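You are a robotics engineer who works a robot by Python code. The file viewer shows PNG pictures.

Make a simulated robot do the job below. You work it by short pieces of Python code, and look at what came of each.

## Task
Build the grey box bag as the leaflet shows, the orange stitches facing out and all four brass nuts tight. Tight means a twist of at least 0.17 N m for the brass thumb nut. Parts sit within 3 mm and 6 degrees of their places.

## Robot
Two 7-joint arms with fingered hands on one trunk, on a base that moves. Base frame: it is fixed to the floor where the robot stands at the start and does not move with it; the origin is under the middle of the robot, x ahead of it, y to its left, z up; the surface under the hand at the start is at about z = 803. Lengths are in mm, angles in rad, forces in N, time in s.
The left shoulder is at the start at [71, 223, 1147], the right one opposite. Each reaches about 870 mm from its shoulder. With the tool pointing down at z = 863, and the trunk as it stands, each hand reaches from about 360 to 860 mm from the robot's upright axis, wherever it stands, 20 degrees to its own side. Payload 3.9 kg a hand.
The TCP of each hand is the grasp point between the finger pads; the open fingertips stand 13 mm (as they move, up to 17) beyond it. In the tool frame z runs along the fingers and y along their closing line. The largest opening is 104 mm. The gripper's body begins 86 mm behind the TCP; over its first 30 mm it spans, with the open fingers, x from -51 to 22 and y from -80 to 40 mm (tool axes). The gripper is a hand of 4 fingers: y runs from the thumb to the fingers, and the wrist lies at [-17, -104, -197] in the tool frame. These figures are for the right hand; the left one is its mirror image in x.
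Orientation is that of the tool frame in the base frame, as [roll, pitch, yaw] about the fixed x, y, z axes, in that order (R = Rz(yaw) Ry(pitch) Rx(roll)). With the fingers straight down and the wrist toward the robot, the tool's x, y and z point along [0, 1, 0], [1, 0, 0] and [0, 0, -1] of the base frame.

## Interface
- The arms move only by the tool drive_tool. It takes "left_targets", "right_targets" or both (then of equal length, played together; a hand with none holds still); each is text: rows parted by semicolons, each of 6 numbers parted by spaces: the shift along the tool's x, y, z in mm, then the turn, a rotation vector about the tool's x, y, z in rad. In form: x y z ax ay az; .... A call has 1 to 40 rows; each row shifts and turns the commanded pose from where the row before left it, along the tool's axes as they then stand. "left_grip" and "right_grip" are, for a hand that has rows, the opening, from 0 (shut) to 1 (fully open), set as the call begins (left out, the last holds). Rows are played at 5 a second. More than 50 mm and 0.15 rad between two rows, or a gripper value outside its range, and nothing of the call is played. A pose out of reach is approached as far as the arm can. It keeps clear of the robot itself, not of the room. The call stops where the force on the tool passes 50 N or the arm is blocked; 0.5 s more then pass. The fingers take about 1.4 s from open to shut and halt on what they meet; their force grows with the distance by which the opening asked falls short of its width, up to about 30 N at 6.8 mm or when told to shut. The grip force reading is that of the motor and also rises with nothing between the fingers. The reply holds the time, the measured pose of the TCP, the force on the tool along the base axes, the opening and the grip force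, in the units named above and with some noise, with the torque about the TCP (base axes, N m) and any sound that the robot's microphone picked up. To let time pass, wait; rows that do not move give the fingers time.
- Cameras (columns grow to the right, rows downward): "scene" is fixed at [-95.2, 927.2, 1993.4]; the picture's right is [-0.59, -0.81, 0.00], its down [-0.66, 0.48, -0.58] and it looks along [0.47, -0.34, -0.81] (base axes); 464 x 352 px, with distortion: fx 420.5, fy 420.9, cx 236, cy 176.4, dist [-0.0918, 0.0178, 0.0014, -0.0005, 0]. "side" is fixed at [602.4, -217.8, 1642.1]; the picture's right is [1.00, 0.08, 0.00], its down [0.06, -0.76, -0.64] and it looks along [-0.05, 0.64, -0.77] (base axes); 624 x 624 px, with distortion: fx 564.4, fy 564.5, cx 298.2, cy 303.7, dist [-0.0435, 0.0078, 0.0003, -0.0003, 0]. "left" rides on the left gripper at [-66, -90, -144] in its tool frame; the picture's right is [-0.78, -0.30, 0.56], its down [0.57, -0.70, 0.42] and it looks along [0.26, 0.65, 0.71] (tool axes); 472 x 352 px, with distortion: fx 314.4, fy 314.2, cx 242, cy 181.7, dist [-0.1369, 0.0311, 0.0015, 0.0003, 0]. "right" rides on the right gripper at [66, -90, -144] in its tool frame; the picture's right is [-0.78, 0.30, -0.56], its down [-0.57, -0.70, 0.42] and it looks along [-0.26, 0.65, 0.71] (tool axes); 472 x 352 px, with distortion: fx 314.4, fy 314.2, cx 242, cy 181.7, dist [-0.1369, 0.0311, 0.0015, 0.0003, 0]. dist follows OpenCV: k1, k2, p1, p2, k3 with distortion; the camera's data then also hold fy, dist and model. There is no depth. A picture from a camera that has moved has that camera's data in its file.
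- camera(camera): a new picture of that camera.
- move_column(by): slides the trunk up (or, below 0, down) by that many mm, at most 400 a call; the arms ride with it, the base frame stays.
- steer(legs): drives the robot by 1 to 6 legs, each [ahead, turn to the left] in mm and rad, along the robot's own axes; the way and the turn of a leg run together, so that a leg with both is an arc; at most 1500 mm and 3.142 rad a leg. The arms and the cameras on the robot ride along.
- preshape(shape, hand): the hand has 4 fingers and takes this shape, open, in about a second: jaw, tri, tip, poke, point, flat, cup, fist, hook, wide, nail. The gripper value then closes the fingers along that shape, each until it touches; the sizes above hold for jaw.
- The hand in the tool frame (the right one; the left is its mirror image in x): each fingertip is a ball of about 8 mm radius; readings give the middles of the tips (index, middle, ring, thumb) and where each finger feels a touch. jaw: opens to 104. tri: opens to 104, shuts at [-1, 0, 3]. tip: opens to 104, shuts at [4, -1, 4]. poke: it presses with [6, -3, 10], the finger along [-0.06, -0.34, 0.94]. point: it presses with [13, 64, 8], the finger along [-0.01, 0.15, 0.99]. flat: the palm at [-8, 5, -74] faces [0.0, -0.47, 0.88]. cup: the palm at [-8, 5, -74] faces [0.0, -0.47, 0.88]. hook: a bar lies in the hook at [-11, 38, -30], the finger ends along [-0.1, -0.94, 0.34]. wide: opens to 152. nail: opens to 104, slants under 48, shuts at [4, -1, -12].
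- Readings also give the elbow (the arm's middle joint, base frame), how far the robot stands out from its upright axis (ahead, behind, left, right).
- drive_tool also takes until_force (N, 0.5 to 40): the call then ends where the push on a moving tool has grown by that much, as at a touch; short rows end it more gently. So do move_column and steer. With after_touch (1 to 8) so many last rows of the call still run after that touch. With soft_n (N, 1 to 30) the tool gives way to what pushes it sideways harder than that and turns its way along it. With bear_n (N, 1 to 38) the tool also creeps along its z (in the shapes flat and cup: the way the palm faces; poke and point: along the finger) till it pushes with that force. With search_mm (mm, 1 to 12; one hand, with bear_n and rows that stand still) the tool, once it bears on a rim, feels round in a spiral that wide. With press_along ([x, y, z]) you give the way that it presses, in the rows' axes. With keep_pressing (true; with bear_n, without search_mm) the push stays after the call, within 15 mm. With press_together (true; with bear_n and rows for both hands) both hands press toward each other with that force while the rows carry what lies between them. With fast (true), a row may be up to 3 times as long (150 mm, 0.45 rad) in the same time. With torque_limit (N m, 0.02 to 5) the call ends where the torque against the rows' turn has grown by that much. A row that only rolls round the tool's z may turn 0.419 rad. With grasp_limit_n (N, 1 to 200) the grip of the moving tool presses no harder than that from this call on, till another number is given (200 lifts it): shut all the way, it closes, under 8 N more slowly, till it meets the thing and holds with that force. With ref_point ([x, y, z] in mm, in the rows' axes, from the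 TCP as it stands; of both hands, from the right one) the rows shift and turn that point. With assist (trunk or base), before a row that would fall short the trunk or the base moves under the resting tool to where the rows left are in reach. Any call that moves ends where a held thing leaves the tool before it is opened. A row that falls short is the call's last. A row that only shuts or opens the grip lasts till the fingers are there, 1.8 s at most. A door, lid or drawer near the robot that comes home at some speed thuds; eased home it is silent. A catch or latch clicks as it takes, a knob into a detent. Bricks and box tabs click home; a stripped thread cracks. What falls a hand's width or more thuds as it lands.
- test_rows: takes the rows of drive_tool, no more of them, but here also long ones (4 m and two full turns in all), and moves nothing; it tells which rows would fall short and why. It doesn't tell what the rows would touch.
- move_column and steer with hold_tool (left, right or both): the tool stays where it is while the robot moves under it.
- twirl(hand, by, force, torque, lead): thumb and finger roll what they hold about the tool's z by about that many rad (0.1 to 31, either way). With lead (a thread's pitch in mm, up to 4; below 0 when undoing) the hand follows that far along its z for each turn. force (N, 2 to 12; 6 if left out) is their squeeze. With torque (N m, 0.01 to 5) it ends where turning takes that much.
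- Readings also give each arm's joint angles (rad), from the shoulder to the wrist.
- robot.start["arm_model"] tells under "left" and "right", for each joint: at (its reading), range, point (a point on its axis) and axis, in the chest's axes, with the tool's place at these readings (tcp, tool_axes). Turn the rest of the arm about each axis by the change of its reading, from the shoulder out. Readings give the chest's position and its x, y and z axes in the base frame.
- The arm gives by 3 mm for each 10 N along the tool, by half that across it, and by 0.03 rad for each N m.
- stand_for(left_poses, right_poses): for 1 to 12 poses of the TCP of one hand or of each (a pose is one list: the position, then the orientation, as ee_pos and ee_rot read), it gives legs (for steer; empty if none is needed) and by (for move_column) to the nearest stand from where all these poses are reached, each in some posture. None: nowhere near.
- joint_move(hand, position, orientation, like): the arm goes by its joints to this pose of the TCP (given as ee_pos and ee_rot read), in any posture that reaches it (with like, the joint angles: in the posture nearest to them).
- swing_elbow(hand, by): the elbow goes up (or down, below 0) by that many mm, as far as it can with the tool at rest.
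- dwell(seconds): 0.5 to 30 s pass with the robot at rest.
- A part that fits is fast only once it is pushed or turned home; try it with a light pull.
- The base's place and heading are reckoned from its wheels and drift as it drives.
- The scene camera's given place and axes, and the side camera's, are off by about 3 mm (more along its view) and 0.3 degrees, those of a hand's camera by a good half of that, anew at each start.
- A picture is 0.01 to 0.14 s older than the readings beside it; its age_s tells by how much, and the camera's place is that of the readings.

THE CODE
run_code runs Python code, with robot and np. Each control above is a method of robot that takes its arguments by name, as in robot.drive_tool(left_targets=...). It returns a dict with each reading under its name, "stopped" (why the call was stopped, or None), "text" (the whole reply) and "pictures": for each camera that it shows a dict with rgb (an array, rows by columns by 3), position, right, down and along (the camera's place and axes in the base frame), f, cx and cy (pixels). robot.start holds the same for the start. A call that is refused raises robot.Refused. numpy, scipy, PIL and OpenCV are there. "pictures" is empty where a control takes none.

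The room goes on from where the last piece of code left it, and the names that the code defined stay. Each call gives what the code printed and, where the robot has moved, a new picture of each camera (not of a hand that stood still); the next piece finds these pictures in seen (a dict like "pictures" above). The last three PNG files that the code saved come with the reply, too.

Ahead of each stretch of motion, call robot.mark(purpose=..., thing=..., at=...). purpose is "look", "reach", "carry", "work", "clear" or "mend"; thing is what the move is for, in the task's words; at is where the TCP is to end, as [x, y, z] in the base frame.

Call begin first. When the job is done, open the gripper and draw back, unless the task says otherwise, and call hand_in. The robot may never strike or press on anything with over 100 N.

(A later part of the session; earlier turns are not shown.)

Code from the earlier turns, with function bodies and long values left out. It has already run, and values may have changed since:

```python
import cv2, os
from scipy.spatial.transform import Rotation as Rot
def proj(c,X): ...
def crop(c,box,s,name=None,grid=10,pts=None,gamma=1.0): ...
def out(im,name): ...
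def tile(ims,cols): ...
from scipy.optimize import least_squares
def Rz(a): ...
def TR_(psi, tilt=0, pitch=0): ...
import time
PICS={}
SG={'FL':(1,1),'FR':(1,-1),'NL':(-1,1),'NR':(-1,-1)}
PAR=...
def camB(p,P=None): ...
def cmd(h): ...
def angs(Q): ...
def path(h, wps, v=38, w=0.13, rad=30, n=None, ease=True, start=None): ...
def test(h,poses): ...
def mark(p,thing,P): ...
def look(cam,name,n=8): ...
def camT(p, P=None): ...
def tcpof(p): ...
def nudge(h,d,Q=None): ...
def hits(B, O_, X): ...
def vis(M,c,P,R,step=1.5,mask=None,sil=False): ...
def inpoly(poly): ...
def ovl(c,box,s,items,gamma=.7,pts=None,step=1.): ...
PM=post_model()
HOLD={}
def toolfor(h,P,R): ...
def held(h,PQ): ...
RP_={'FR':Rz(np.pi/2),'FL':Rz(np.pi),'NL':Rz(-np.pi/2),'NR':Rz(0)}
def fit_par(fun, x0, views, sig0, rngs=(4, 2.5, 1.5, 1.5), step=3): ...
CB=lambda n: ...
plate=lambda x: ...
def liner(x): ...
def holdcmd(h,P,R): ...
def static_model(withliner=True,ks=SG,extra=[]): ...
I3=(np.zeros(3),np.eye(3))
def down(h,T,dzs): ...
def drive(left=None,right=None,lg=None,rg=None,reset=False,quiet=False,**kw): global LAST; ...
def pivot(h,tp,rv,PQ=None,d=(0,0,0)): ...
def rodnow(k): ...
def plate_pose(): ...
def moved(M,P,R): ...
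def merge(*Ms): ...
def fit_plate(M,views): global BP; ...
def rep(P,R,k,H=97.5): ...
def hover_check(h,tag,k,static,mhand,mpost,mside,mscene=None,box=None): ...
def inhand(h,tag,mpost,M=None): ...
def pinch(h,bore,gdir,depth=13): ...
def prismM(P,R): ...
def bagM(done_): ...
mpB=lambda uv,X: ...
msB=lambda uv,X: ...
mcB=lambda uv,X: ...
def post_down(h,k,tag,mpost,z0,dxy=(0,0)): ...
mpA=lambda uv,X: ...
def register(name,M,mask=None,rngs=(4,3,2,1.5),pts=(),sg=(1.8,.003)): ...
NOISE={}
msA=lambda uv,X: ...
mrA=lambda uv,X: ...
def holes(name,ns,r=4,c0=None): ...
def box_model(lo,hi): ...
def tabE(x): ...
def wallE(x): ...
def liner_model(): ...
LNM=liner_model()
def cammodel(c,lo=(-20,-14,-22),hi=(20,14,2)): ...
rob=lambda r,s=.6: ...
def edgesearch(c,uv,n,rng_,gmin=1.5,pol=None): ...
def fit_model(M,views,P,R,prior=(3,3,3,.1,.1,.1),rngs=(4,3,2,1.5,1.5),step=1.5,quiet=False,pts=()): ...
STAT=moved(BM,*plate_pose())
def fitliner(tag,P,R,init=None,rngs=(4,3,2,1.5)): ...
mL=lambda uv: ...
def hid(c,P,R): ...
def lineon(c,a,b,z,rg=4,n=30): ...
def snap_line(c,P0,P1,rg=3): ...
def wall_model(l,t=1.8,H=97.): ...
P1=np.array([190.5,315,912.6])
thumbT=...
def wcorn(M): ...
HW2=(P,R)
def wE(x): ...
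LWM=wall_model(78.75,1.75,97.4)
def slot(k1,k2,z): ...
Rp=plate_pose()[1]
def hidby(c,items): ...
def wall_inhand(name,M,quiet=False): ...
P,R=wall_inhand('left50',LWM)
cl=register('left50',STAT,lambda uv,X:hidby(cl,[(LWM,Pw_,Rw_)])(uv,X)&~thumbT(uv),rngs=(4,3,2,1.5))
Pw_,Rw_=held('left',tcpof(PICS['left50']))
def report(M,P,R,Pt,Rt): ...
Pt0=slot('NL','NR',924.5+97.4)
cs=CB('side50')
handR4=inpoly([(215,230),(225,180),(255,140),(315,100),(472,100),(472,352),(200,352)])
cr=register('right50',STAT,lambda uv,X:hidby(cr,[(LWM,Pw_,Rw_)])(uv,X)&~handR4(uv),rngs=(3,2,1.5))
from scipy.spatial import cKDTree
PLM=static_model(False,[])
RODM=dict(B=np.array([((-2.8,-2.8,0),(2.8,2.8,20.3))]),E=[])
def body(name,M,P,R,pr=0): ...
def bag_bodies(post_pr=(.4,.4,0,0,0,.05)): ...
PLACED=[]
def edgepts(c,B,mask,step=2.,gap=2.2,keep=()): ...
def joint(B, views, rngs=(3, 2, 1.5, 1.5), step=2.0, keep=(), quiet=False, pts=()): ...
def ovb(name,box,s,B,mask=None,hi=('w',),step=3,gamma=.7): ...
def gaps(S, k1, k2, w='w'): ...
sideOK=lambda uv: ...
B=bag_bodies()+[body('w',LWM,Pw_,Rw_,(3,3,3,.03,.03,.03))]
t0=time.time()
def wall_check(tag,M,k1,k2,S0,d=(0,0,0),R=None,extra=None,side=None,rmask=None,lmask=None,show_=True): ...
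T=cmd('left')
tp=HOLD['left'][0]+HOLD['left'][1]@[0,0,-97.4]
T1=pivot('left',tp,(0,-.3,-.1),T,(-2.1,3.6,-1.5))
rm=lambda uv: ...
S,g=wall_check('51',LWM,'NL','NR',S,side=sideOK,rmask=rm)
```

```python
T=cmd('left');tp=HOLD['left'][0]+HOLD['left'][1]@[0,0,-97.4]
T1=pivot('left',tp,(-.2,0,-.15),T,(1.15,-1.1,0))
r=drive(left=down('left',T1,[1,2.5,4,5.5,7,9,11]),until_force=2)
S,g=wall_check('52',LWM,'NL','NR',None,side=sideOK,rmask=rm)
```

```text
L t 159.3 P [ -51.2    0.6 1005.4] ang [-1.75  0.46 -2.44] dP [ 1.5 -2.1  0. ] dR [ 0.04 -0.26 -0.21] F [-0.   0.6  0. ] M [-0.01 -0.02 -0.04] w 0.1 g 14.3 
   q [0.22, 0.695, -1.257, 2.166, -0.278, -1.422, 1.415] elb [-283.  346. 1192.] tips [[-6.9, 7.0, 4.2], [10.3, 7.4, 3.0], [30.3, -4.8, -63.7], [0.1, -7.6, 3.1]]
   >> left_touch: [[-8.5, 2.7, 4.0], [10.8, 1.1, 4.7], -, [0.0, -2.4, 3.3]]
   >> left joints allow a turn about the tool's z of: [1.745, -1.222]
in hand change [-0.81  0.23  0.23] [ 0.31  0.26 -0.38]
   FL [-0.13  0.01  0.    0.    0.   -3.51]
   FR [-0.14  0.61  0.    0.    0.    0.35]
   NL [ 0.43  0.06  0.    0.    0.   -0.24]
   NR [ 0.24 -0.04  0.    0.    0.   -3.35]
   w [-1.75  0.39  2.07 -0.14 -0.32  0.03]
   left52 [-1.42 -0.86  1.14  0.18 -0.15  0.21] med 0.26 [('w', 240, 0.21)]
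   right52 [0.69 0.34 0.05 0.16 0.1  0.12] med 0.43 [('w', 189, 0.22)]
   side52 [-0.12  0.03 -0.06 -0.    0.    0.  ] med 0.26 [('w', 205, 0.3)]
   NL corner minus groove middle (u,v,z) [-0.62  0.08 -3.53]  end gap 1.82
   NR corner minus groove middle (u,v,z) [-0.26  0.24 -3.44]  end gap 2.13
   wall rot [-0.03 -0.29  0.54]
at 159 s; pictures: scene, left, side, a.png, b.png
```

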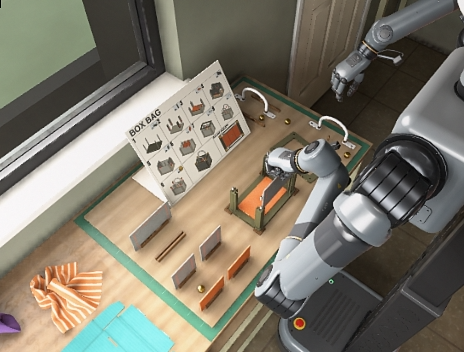

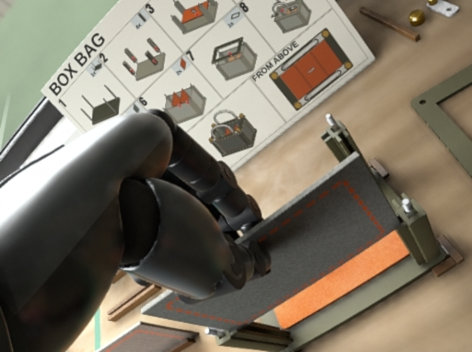

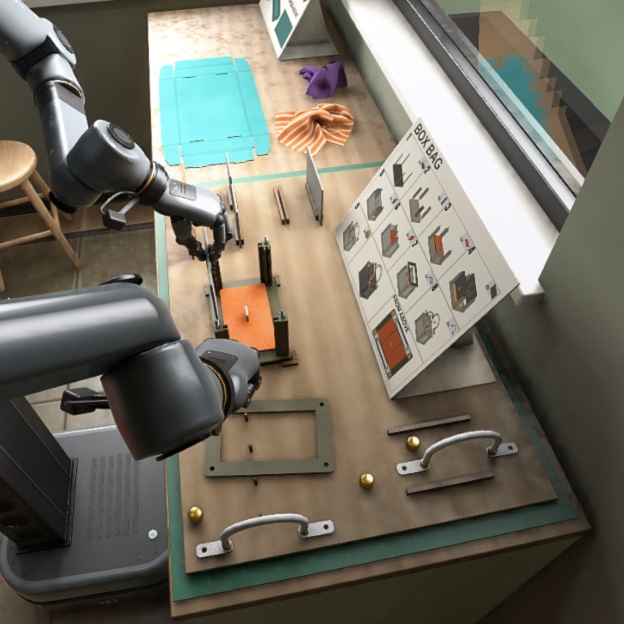

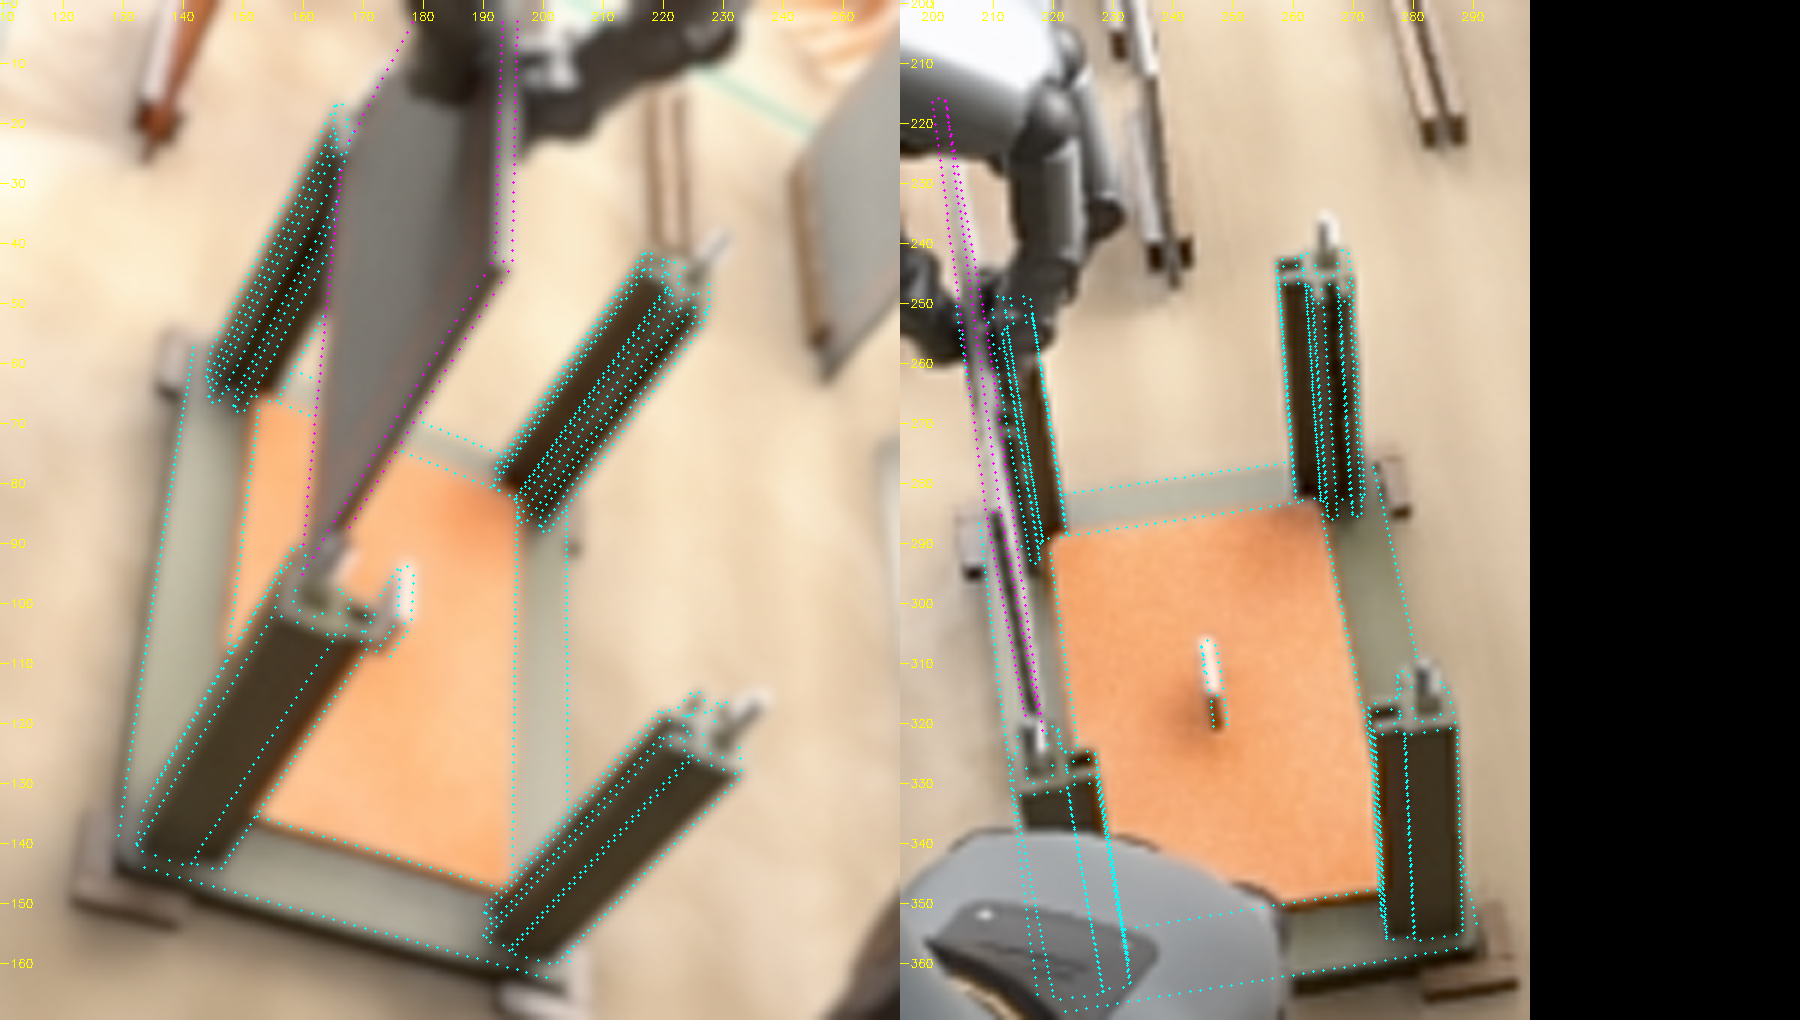

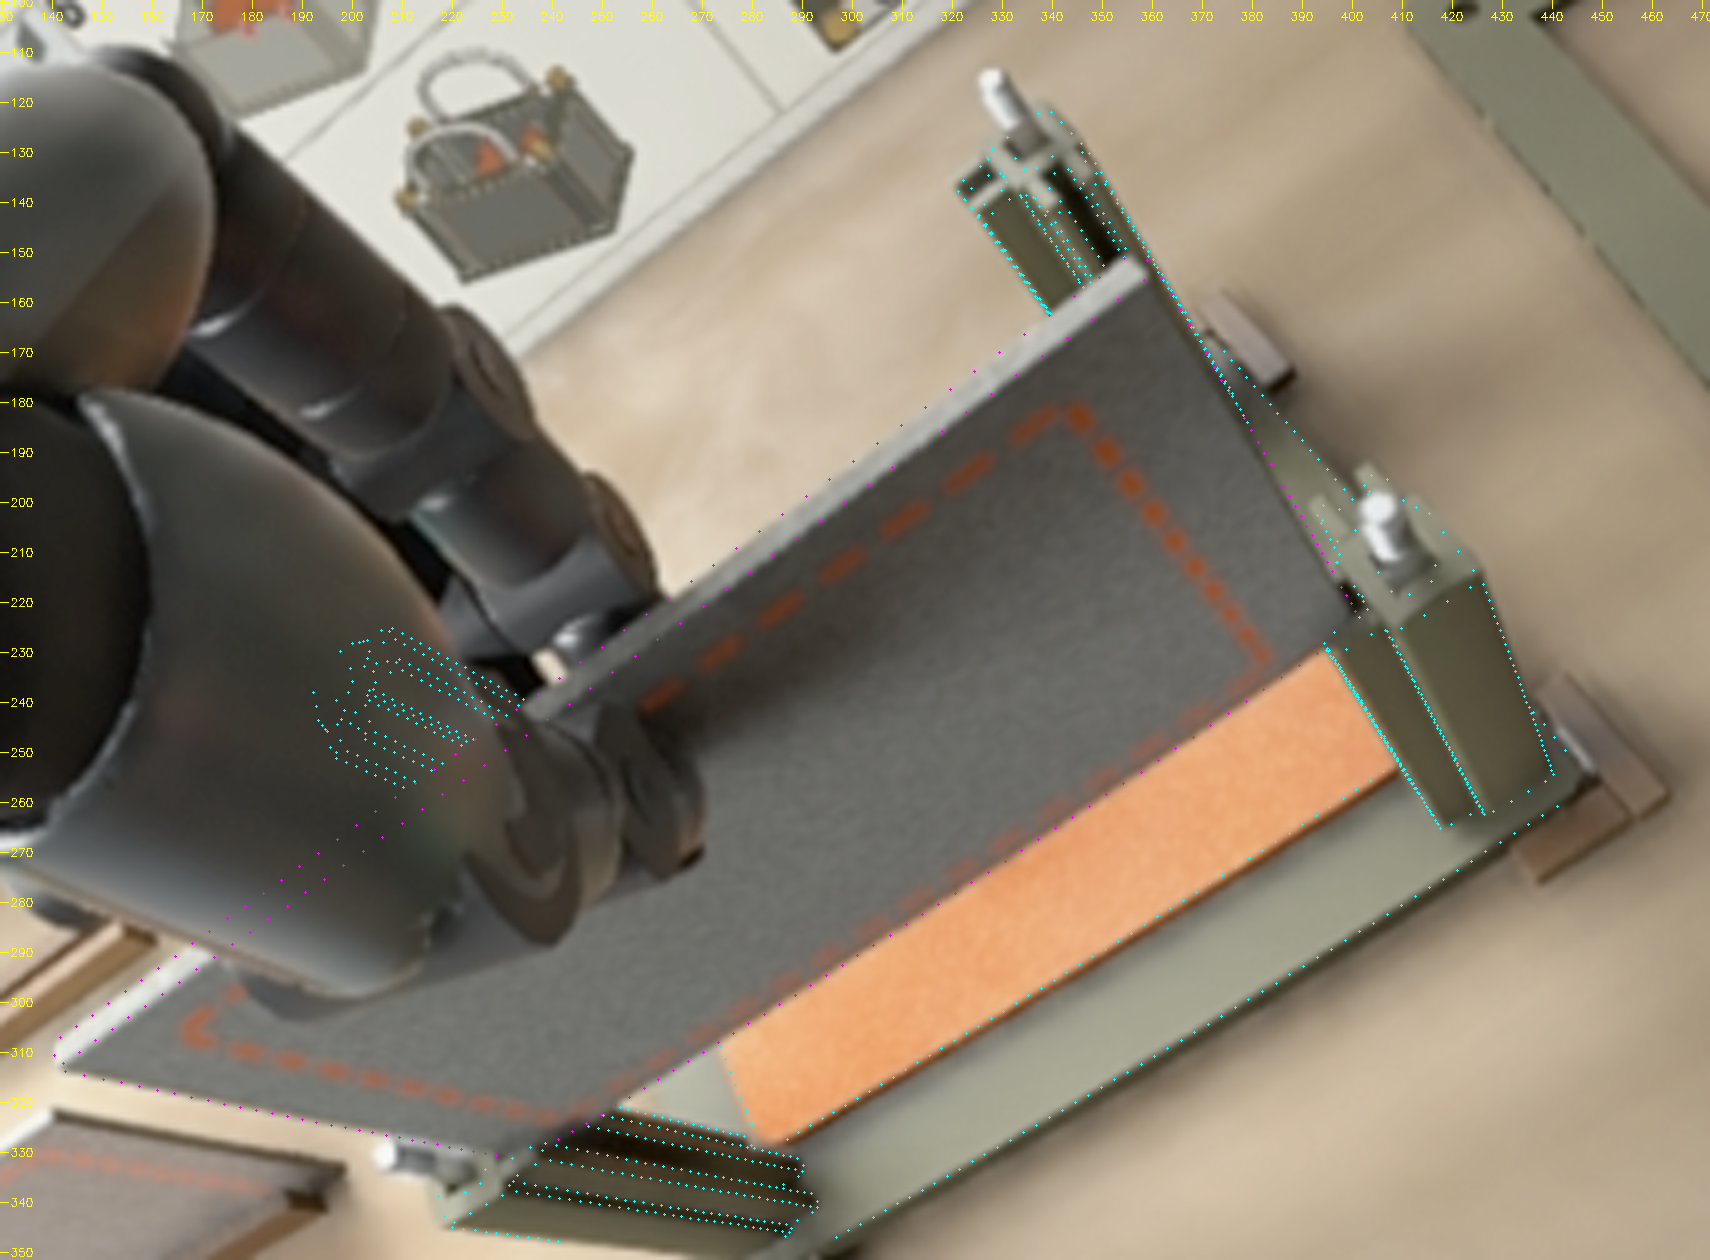

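```python
T=cmd('left');T1=(T[0]+[.7,0,0],T[1])
mark('carry','long grey wall',T1[0]-[0,0,94])
r=drive(left=down('left',T1,[5,15,30,45,60,75,85,90,93,95,97,99]),until_force=4)
for cam in('left','right','side'):look(cam,cam+'53',6)
Pw=slot('NL','NR',924.4);B=bag_bodies()+[body('w',LWM,Pw,Rp,(1.5,2,3,.03,.02,.01))]
sideOK2=lambda uv:~inpoly([(170,220),(235,220),(235,290),(225,300),(200,300),(170,280)])(uv)&~inpoly([(190,340),(225,335),(262,348),(262,420),(190,420)])(uv)
print(held('left',tcpof(PICS['left53']))[0])
S=joint(B,[('left53',lambda uv:~thumbT(uv),1,(2,.005)),('right53',lambda uv:rm(uv)&~inpoly([(120,0),(230,0),(215,45),(180,70),(150,70),(120,40)])(uv),.8,(2,.005))],keep=('w',));gaps(S,'NL','NR')
out(tile([ovb('right53',(110,0,260,170),6,S),ovb('side53',(195,200,300,370),6,S)],2),'a.png');out(ovb('left53',(130,60,472,352),4,S),'b.png')
```

```text
L t 164.0 P [-50.8   1.1 912.2] ang [-1.75  0.46 -2.44] dP [ 1.2 -1.6  0. ] dR [ 0.04 -0.26 -0.21] F [ 0.  -0.6  1.2] M [0.01 0.01 0.  ] w 0.1 g 14.1 
   q [0.197, 0.637, -1.323, 1.876, -0.375, -1.21, 1.546] elb [-290.  330. 1182.] tips [[-6.9, 7.0, 4.2], [11.0, 5.9, 4.6], [30.2, -4.2, -64.4], [0.1, -7.6, 3.1]]
   >> left_touch: [[-7.9, 2.5, 4.4], [11.1, 1.4, 2.4], -, [-0.3, -2.2, 2.7]]
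   >> left joints allow a turn about the tool's z of: [4.538, -1.571]
   >> stopped in row 11 (left hand): the force on the tool changed by as much as was asked; the commanded pose now lies on the row's line, as far along as the tool got
[-52.35   0.96 925.84]
   FL [-0.01  0.01  0.    0.    0.   -0.05]
   FR [-0.44  0.51  0.    0.    0.   -0.27]
   NL [-0.01 -0.06  0.    0.    0.   -0.3 ]
   NR [-0.02  0.37  0.    0.    0.   -1.81]
   w [-1.27 -0.73  1.51  2.3  -1.14  0.92]
   left53 [-1.27 -0.74 -0.21  0.21 -0.05 -0.09] med 0.27 [('w', 131, 0.47)]
   right53 [2.61 1.23 0.8  0.03 0.18 0.27] med 0.47 [('w', 79, 0.19)]
   NL corner minus groove middle (u,v,z) [ -0.56   3.16 -92.84]  end gap -1.26
   NR corner minus groove middle (u,v,z) [  1.58   2.92 -98.95]  end gap 4.86
   wall rot [ 2.28 -1.17  1.12]
at 164 s; pictures: scene, left, side, a.png, b.png
```

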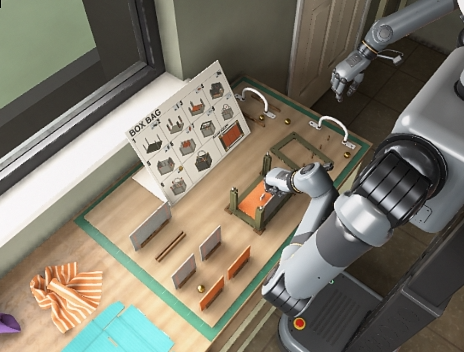

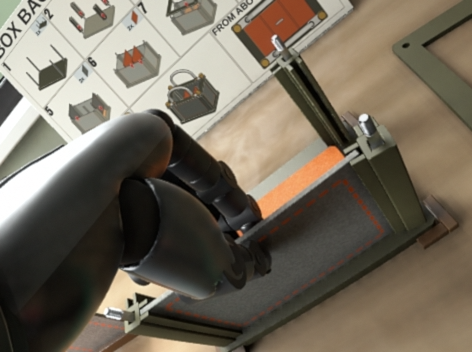

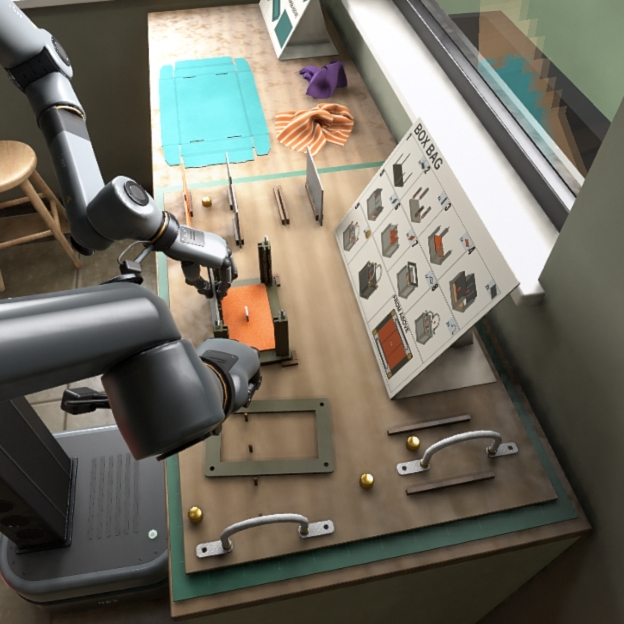

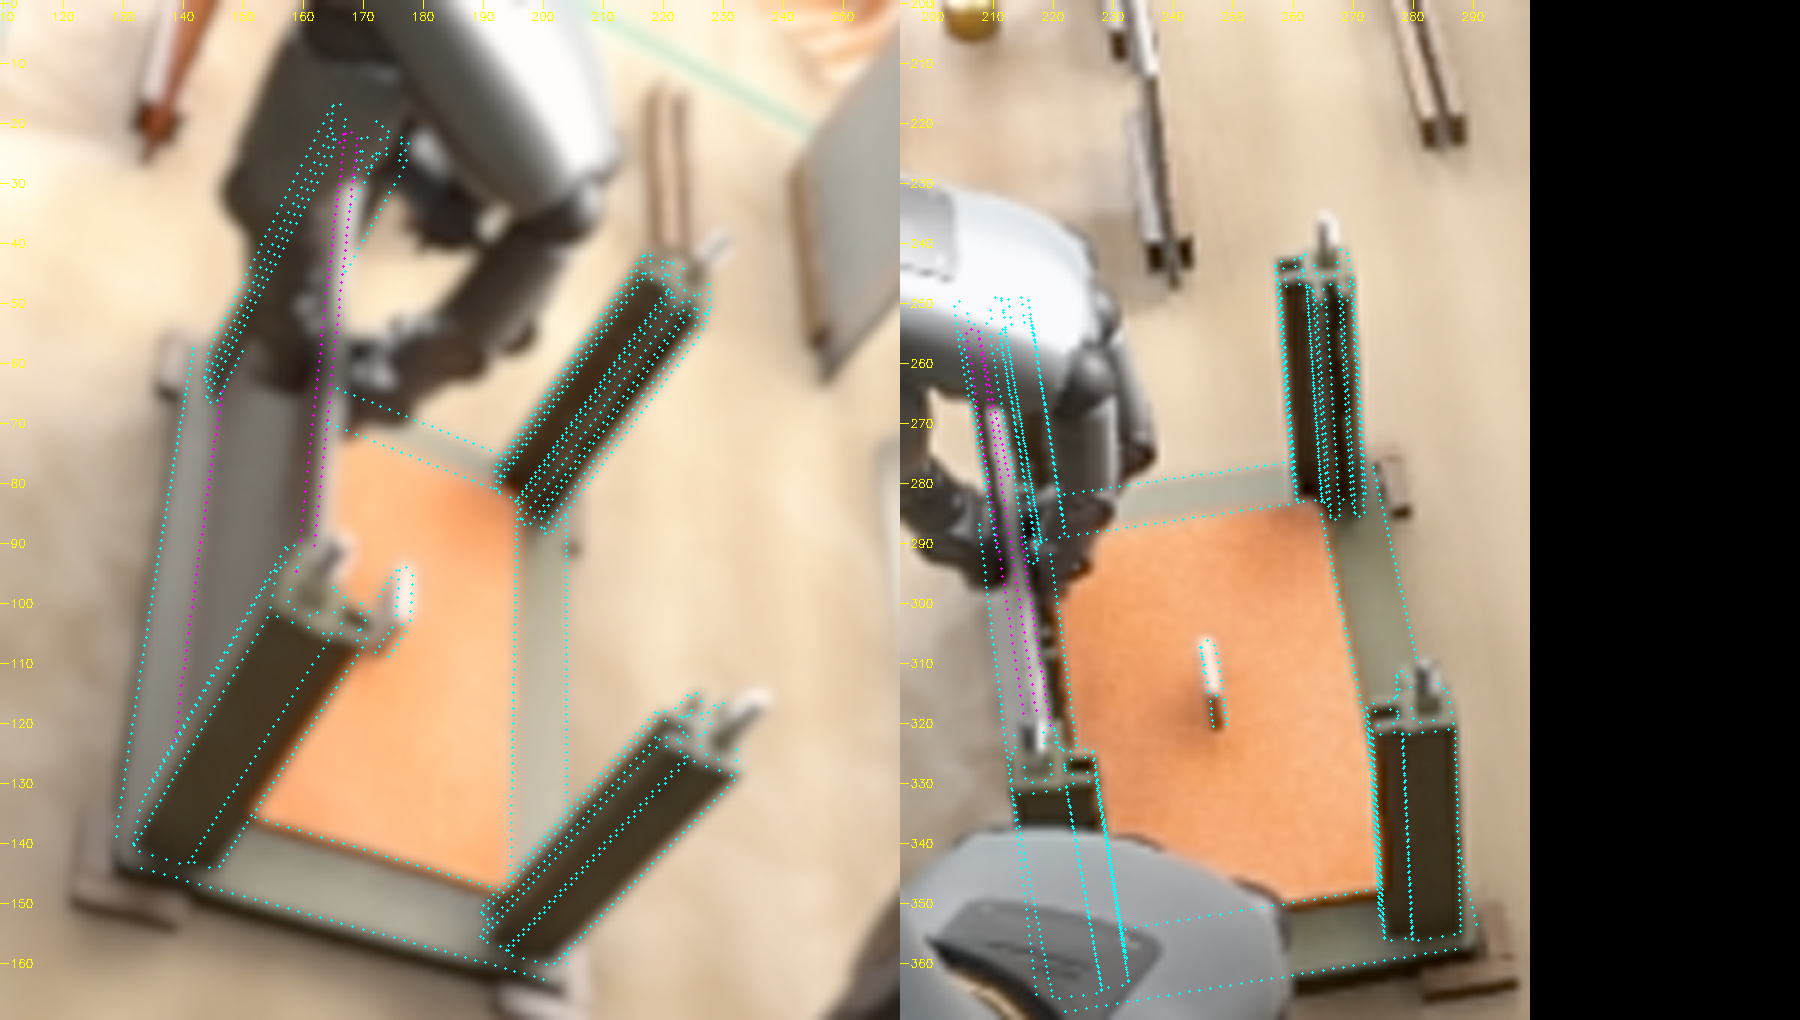

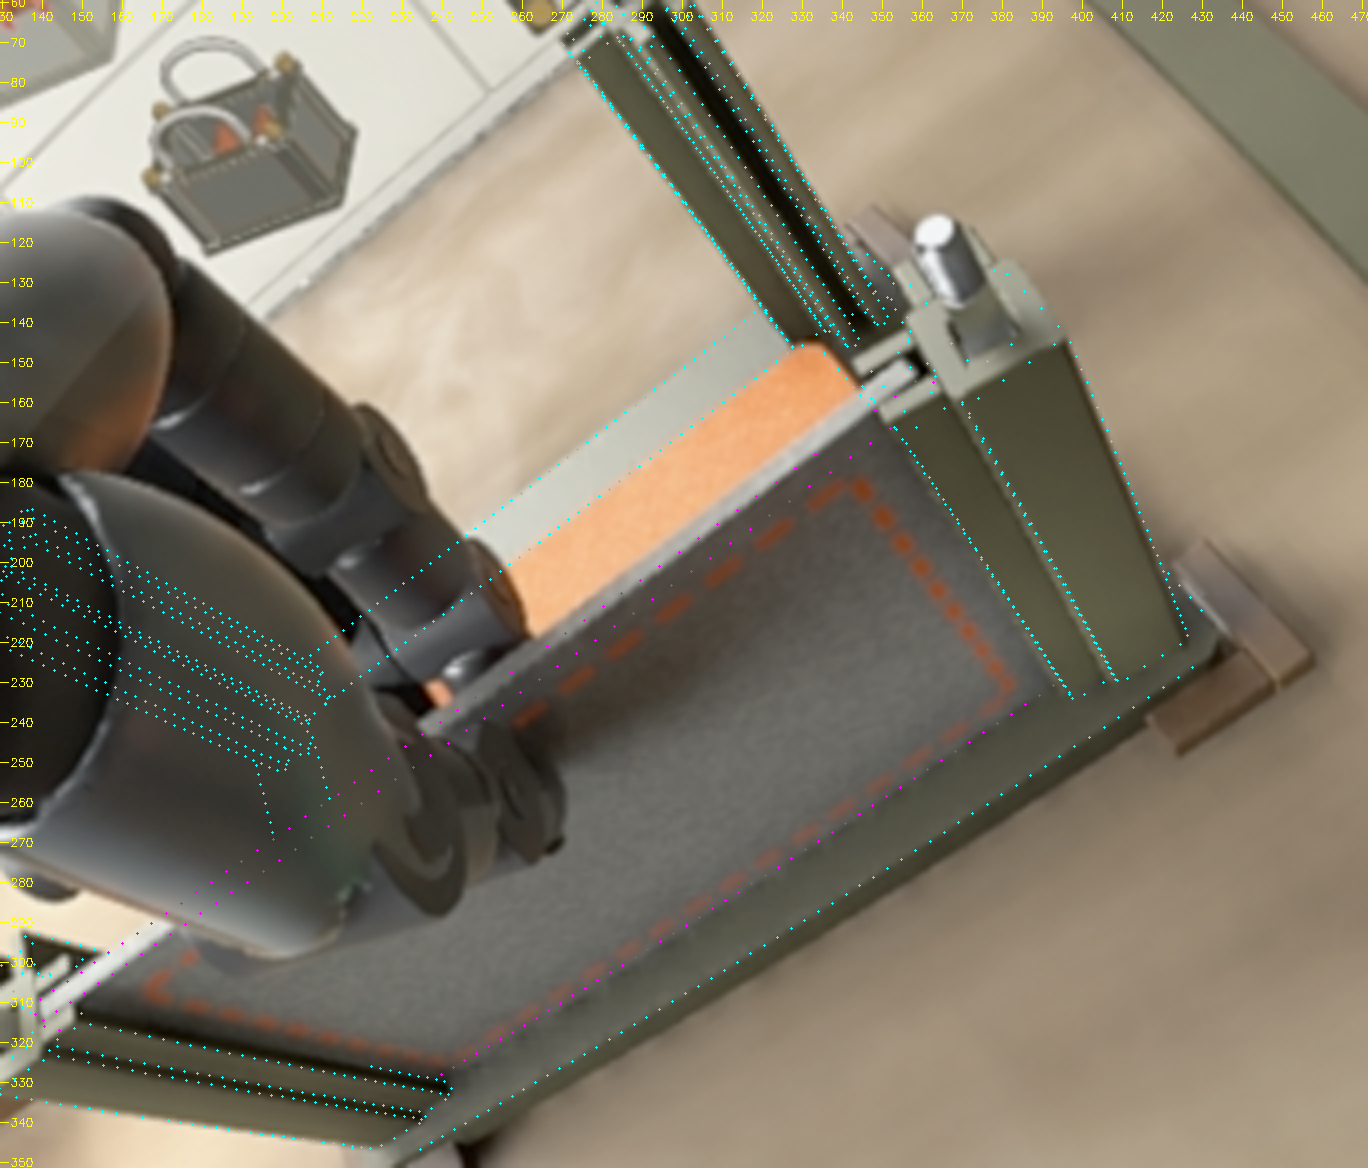

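```python
PLACED.append(body('wN',LWM,slot('NL','NR',924.4),Rp))
T=cmd('left')
mark('clear','long grey wall',T[0]+[0,0,60])
r=drive(left=[T],lg=.26,quiet=True)
Tg=(np.array([187.7,315.8,903.]),TR_(0))
ps=path('left',[(T[0]+[0,0,72],T[1]),(np.r_[Tg[0][:2]-[12,12],975],Tg[1]),(Tg[0]+[0,0,35],Tg[1]),Tg],v=42,rad=[20,30,15,10])
for p in ps:print(p[0].round(0),end=' ')
mark('reach','long grey wall',Tg[0])
r=drive(left=ps)
cs=look('side','side54');cl=look('left','left54');cr=look('right','right54')
print(tcpof(PICS['left54'])[0])
out(tile([ovl(cl,(150,100,472,352),3,[(LWM,P1,np.eye(3))],step=3),ovl(cs,(275,125,350,240),7,[(LWM,P1,np.eye(3))],step=4)],2),'a.png')
out(tile([ovb('right54',(110,0,260,170),6,bag_bodies(),hi=('wN',)),crop(cs,(195,230,300,370),7,gamma=.7)],2),'b.png')
```

```text
[-52.   3. 928.] [-52.   3. 959.] [-43.  15. 983.] [-19.  47. 983.] [  6.  79. 982.] [ 30. 111. 981.] [ 54. 143. 980.] [ 79. 175. 979.] [103. 207. 978.] [127. 240. 977.] [151. 272. 976.] [174. 301. 970.] [186. 314. 940.] [188. 316. 916.] [188. 316. 903.] L t 168.9 P [188.1 315.5 904.2] ang [-0.07  0.17  0.09] dP [ 0.4 -0.3  1.2] dR [ 0.17  0.09 -0.07] F [-0.1 -0.2  0.3] M [-0.02 -0.    0.04] w 26.0 g 0.0 
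   q [0.496, 0.937, -1.07, 1.257, 0.517, -0.452, 0.935] elb [-215.  387. 1273.] tips [[-9.4, 21.4, 4.1], [11.1, 21.0, 4.0], [29.5, -7.1, -54.3], [-0.2, -23.0, 2.9]]
   >> left joints allow a turn about the tool's z of: [0.175, -1.745]
[189.16 316.16 904.25]
at 169 s; pictures: scene, left, side, a.png, b.png
```

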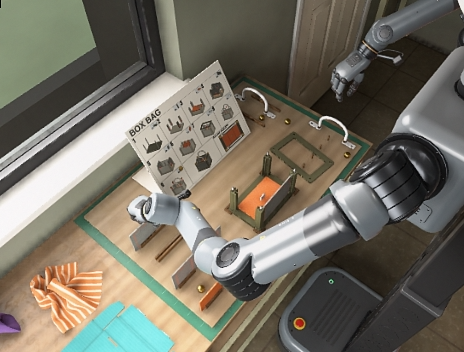

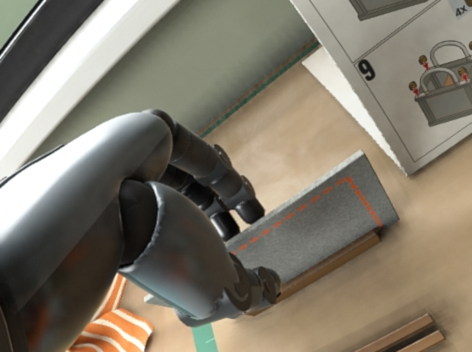

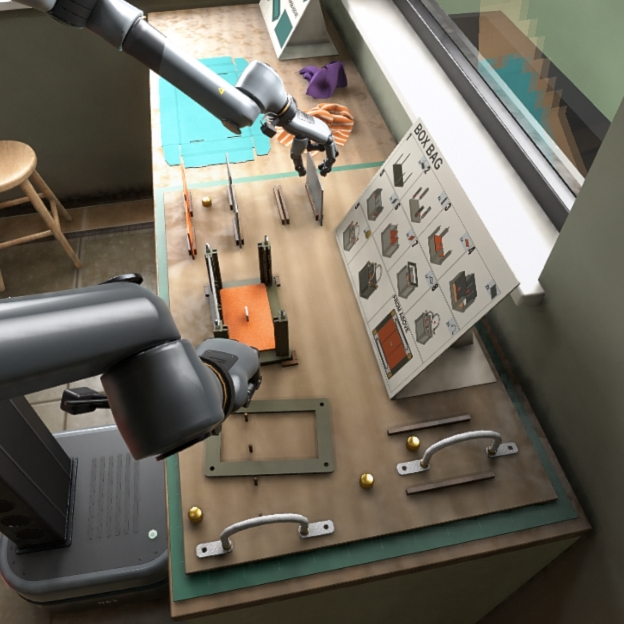

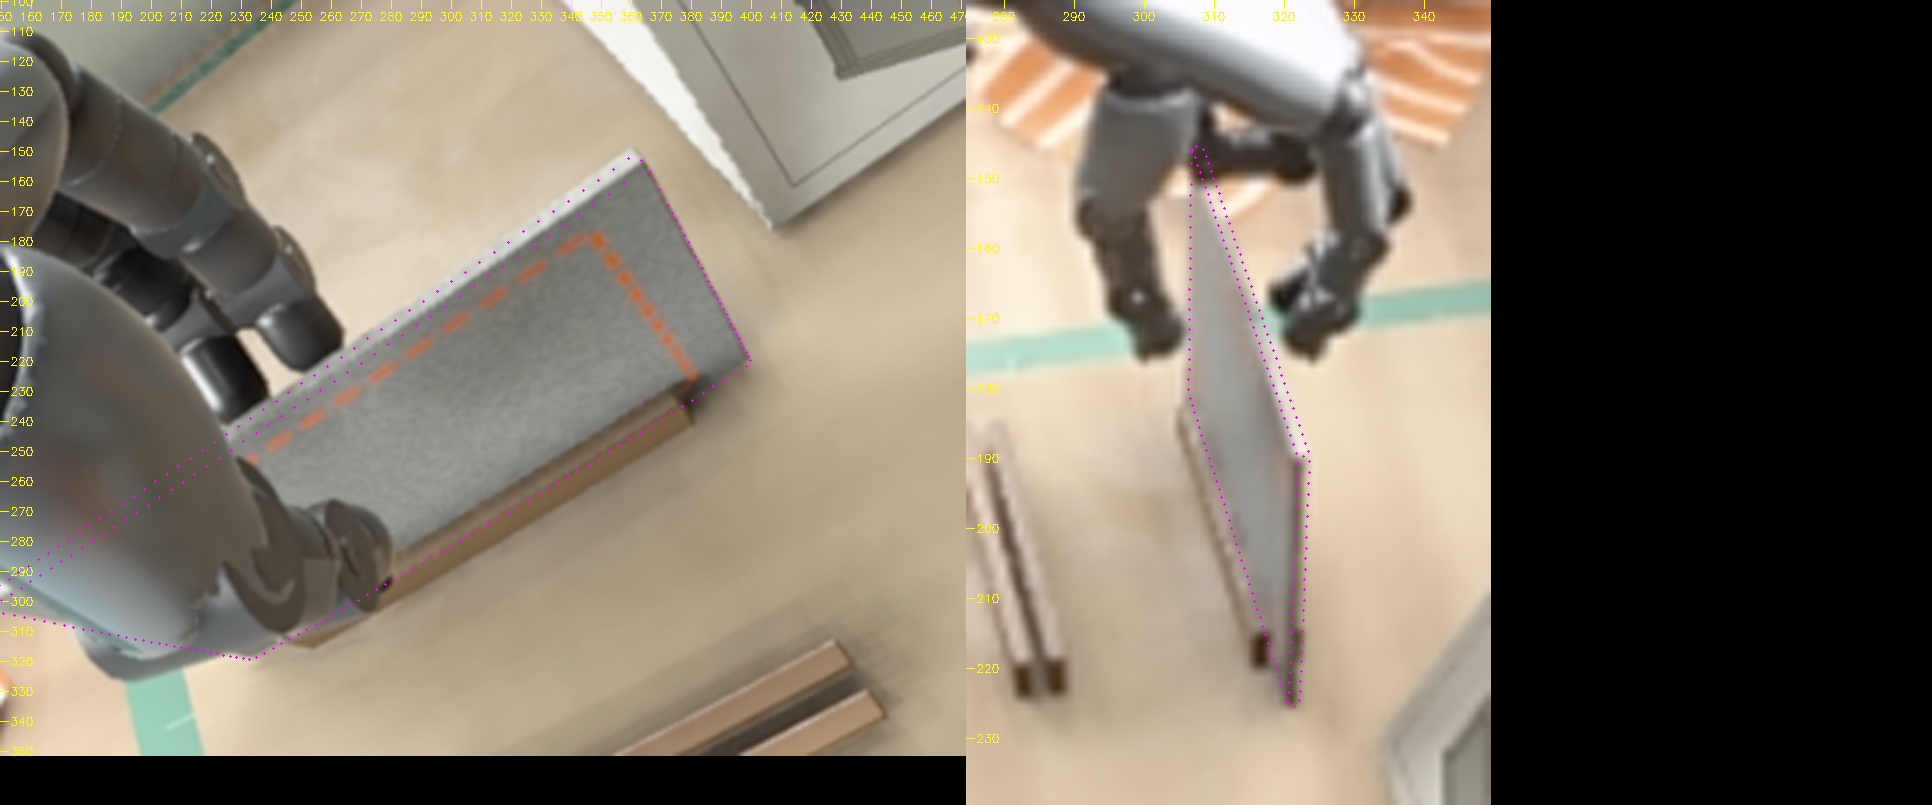

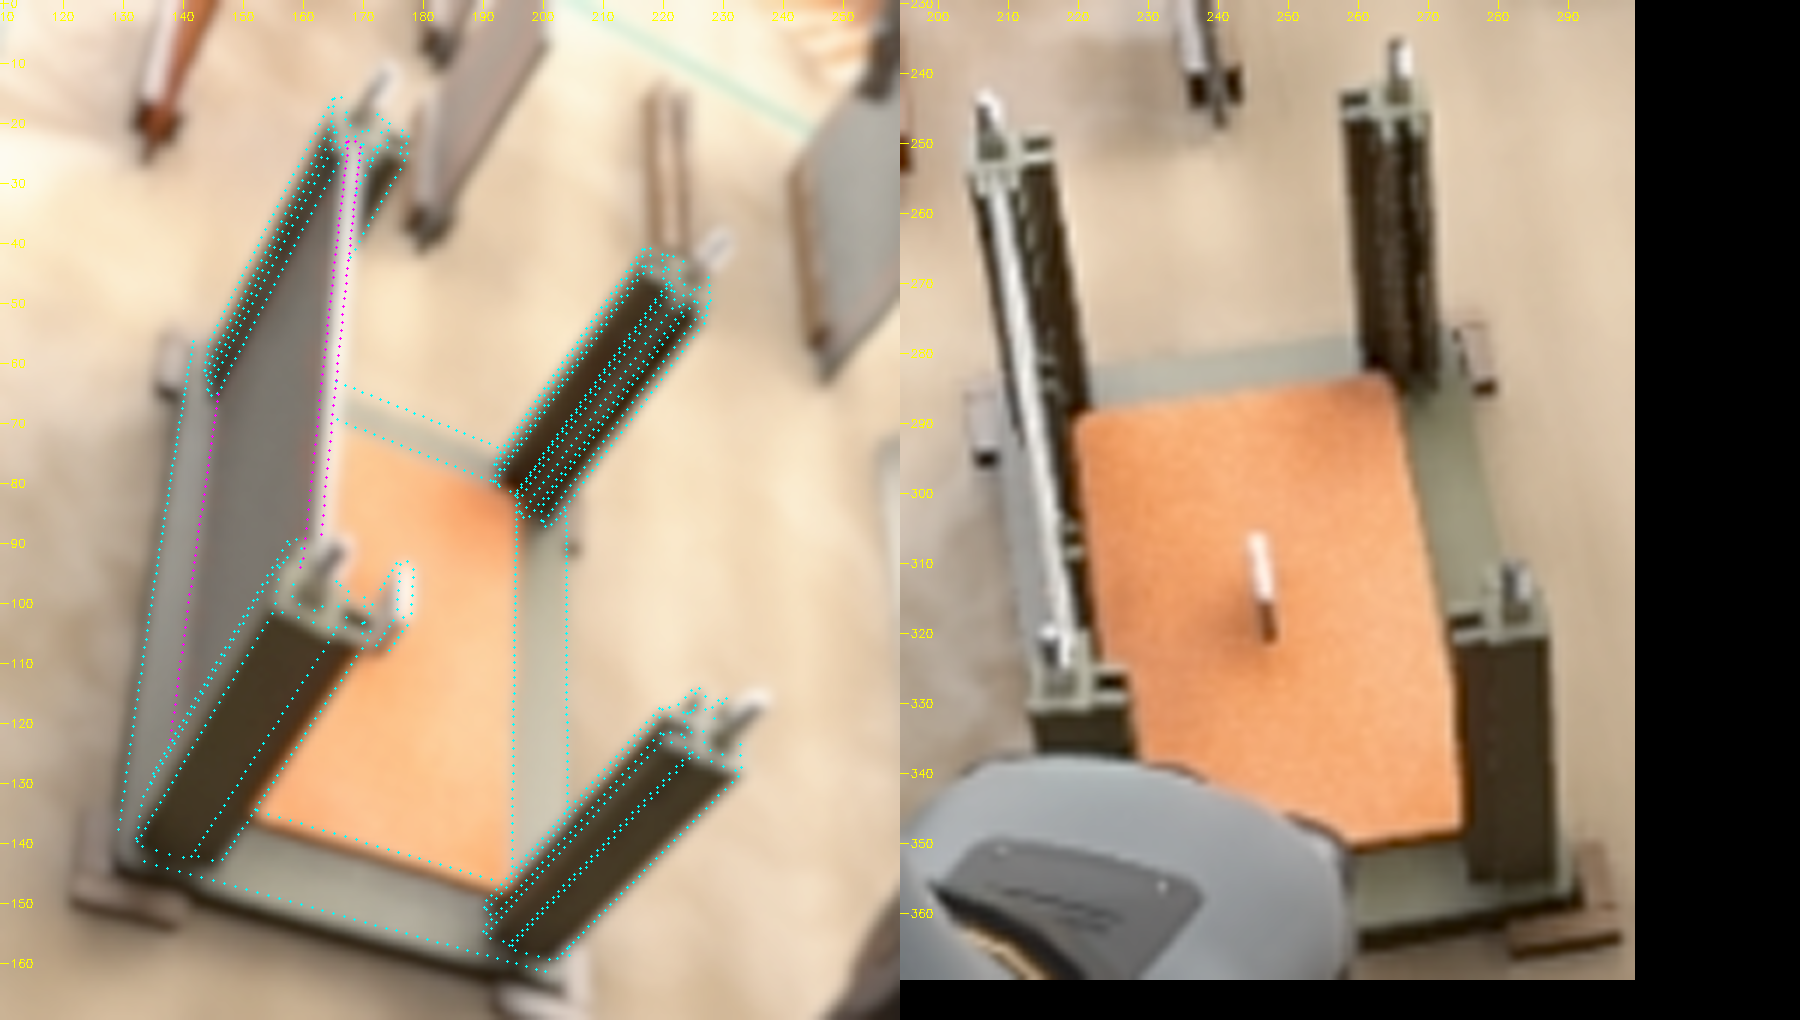

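```python
T=nudge('left',np.array([2.6,-1.0,-3.2]))
r=drive(left=[T],lg=0,grasp_limit_n=14)
T=cmd('left')
HOLD['left']=(np.array([1.1,-2.3,-12.]),HW2[1])
Rf=Rp@Rz(np.pi);Pw=slot('FL','FR',924.5+97.4+9);Tt=toolfor('left',Pw,Rf);print(Tt[0],angs(Tt[1]))
def far_path(T,Tt):
    return path('left',[(T[0]+[0,0,30],T[1]),(np.array([170,280,1046.]),TR_(-12)),(np.array([115,160,1050.]),TR_(-95)),(np.r_[Tt[0][:2],1047],Tt[1]),Tt],v=40,w=.14,rad=[10,40,60,10,10])
ps=far_path(T,Tt)
for p in ps:print(p[0].round(0),angs(p[1])[0].round(0),end='; ')
print(len(ps));test('left',ps+down('left',Tt,[40,80,108]))
```

```text
L t 169.6 P [189.3 316.1 900.1] ang [-0.07  0.17  0.09] dP [-1.   1.3  0.3] dR [ 0.17  0.09 -0.07] F [-0.6  0.3  0.3] M [-0.01 -0.01  0.  ] w 11.0 g 0.0 
   q [0.504, 0.922, -1.075, 1.232, 0.52, -0.447, 0.929] elb [-211.  385. 1272.] tips [[-8.4, 14.1, 4.3], [10.9, 14.0, 3.8], [29.5, -7.1, -54.3], [-0.5, -15.0, 3.2]]
   >> left joints allow a turn about the tool's z of: [0.175, -1.745]
[  48.83    2.48 1018.97] [178.71   0.6   -1.87]
[190. 315. 915.] 0.0; [188. 310. 944.] -2.0; [181. 299. 982.] -5.0; [ 175.  288. 1018.] -9.0; [ 169.  277. 1041.] -15.0; [ 163.  265. 1046.] -22.0; [ 158.  254. 1047.] -30.0; [ 153.  243. 1047.] -38.0; [ 148.  231. 1048.] -46.0; [ 142.  220. 1048.] -54.0; [ 137.  208. 1048.] -62.0; [ 132.  197. 1049.] -69.0; [ 127.  186. 1049.] -77.0; [ 121.  174. 1050.] -85.0; [ 116.  162. 1050.] -93.0; [ 110.  149. 1050.] -101.0; [ 104.  135. 1050.] -109.0; [  98.  120. 1049.] -117.0; [  92.  106. 1049.] -125.0; [  86.   91. 1049.] -133.0; [  80.   77. 1048.] -141.0; [  74.   63. 1048.] -148.0; [  68.   48. 1048.] -156.0; [  62.   34. 1048.] -164.0; [  56.   19. 1047.] -172.0; [  50.    6. 1047.] -180.0; [  49.    2. 1031.] 179.0; [  49.    2. 1019.] 179.0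; 28
every row is in reach
left fingertips at the last pose, as now bent (base frame): [[481.0, 438.0, 908.0], [484.0, 420.0, 908.0], [510.0, 407.0, 966.0], [508.0, 437.0, 908.0]]
at 170 s; pictures: scene, left, side
```

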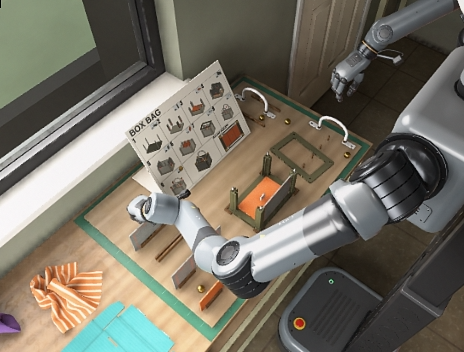

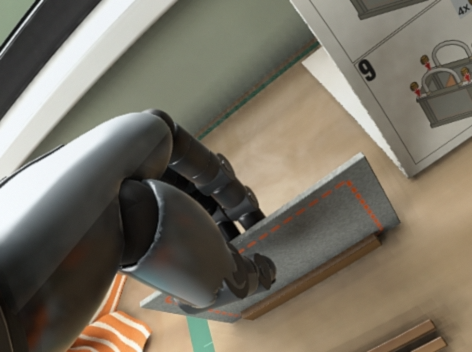

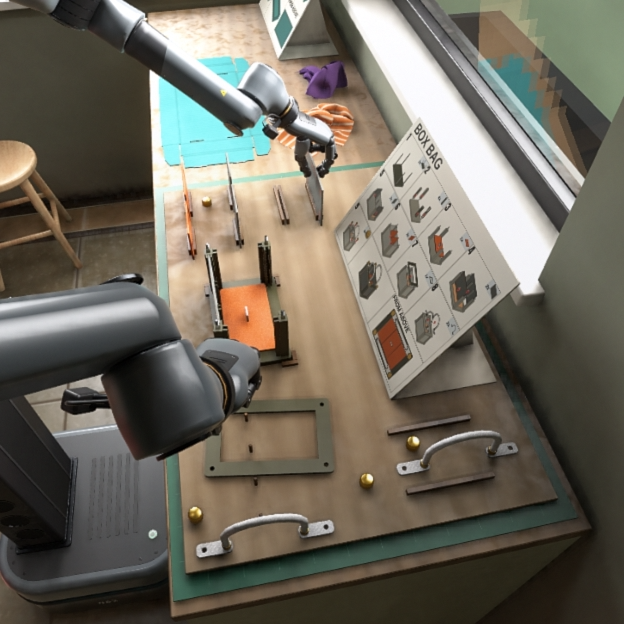

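```python
T=cmd('left')
r=drive(left=[T],lg=0,grasp_limit_n=14)
assert r['left_grasp_force']>10
ps=[(T[0]+[0,0,6],T[1])]+path('left',[(T[0]+[0,0,36],T[1]),(np.array([170,280,1046.]),TR_(-12)),(np.array([115,160,1050.]),TR_(-95)),(np.r_[Tt[0][:2],1047],Tt[1]),(Tt[0]+[0,0,3],Tt[1])],v=40,w=.14,rad=[10,40,60,10,10],start=(T[0]+[0,0,6],T[1]))
mark('carry','long grey wall',Tt[0]-[0,0,106])
r=drive(left=ps)
for cam in('left','right','side'):look(cam,cam+'55',6)
P,R=wall_inhand('left55',LWM);HOLD['left']=(P,R)
Pw_,Rw_=held('left',tcpof(PICS['left55']));B=bag_bodies()+[body('w',LWM,Pw_,Rw_,(3,3,3,.03,.03,.03))];print(Pw_)
out(tile([ovb('right55',(110,0,290,170),5,B),ovb('side55',(195,180,330,370),5,B)],2),'a.png');out(ovb('left55',(130,60,472,352),4,B),'b.png')
```

```text
L t 170.6 P [189.2 316.1 899.8] ang [-0.07  0.17 -0.03] dP [-1.1  1.3  0. ] dR [ 0.17 -0.03 -0.07] F [0.6 0.  0.3] M [-0.01 -0.05 -0.01] w 0.2 g 14.3 
   q [0.504, 0.92, -1.073, 1.232, 0.518, -0.447, 0.93] elb [-211.  385. 1272.] tips [[-7.2, 6.6, 3.8], [10.8, 6.6, 3.3], [30.0, -6.8, -58.0], [0.4, -7.5, 2.8]]
   >> left_mean force: [0.1, -0.07, 0.48]
   >> left_touch: [[-7.6, 1.9, 4.2], [10.7, 1.5, 3.1], -, [0.5, -2.6, 2.6]]
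   >> right_mean force: [0.07, 0.16, 0.1]
   >> left joints allow a turn about the tool's z of: [0.175, -1.745]
L t 177.0 P [  48.8    0.1 1022.5] ang [178.68   0.63  -1.87] dP [-0.1 -2.4  0.5] dR [-0.03 -0.01 -0.02] F [ 0.   0.  -0.6] M [-0.    0.02  0.01] w 0.2 g 14.0 
   q [1.14, 0.436, -1.302, 1.234, 1.831, -1.721, -2.15] elb [ -75.  223. 1331.] tips [[-7.0, 6.1, 4.2], [10.8, 6.6, 3.3], [29.8, -4.5, -63.9], [0.6, -8.7, 3.6]]
   >> left_touch: [[-6.8, 0.9, 4.1], [10.5, 1.0, 3.1], -, [0.1, -3.0, 2.8]]
   >> left joints allow a turn about the tool's z of: [1.222, -4.189]
fit dx [-2.42  2.08  2.28] drot [ 1.3   1.52 -0.98] med [0.2] sd [0.16 0.19 0.33 0.1  0.14 0.12]
[  49.24    1.49 1031.94]
at 177 s; pictures: scene, left, side, a.png, b.png
```

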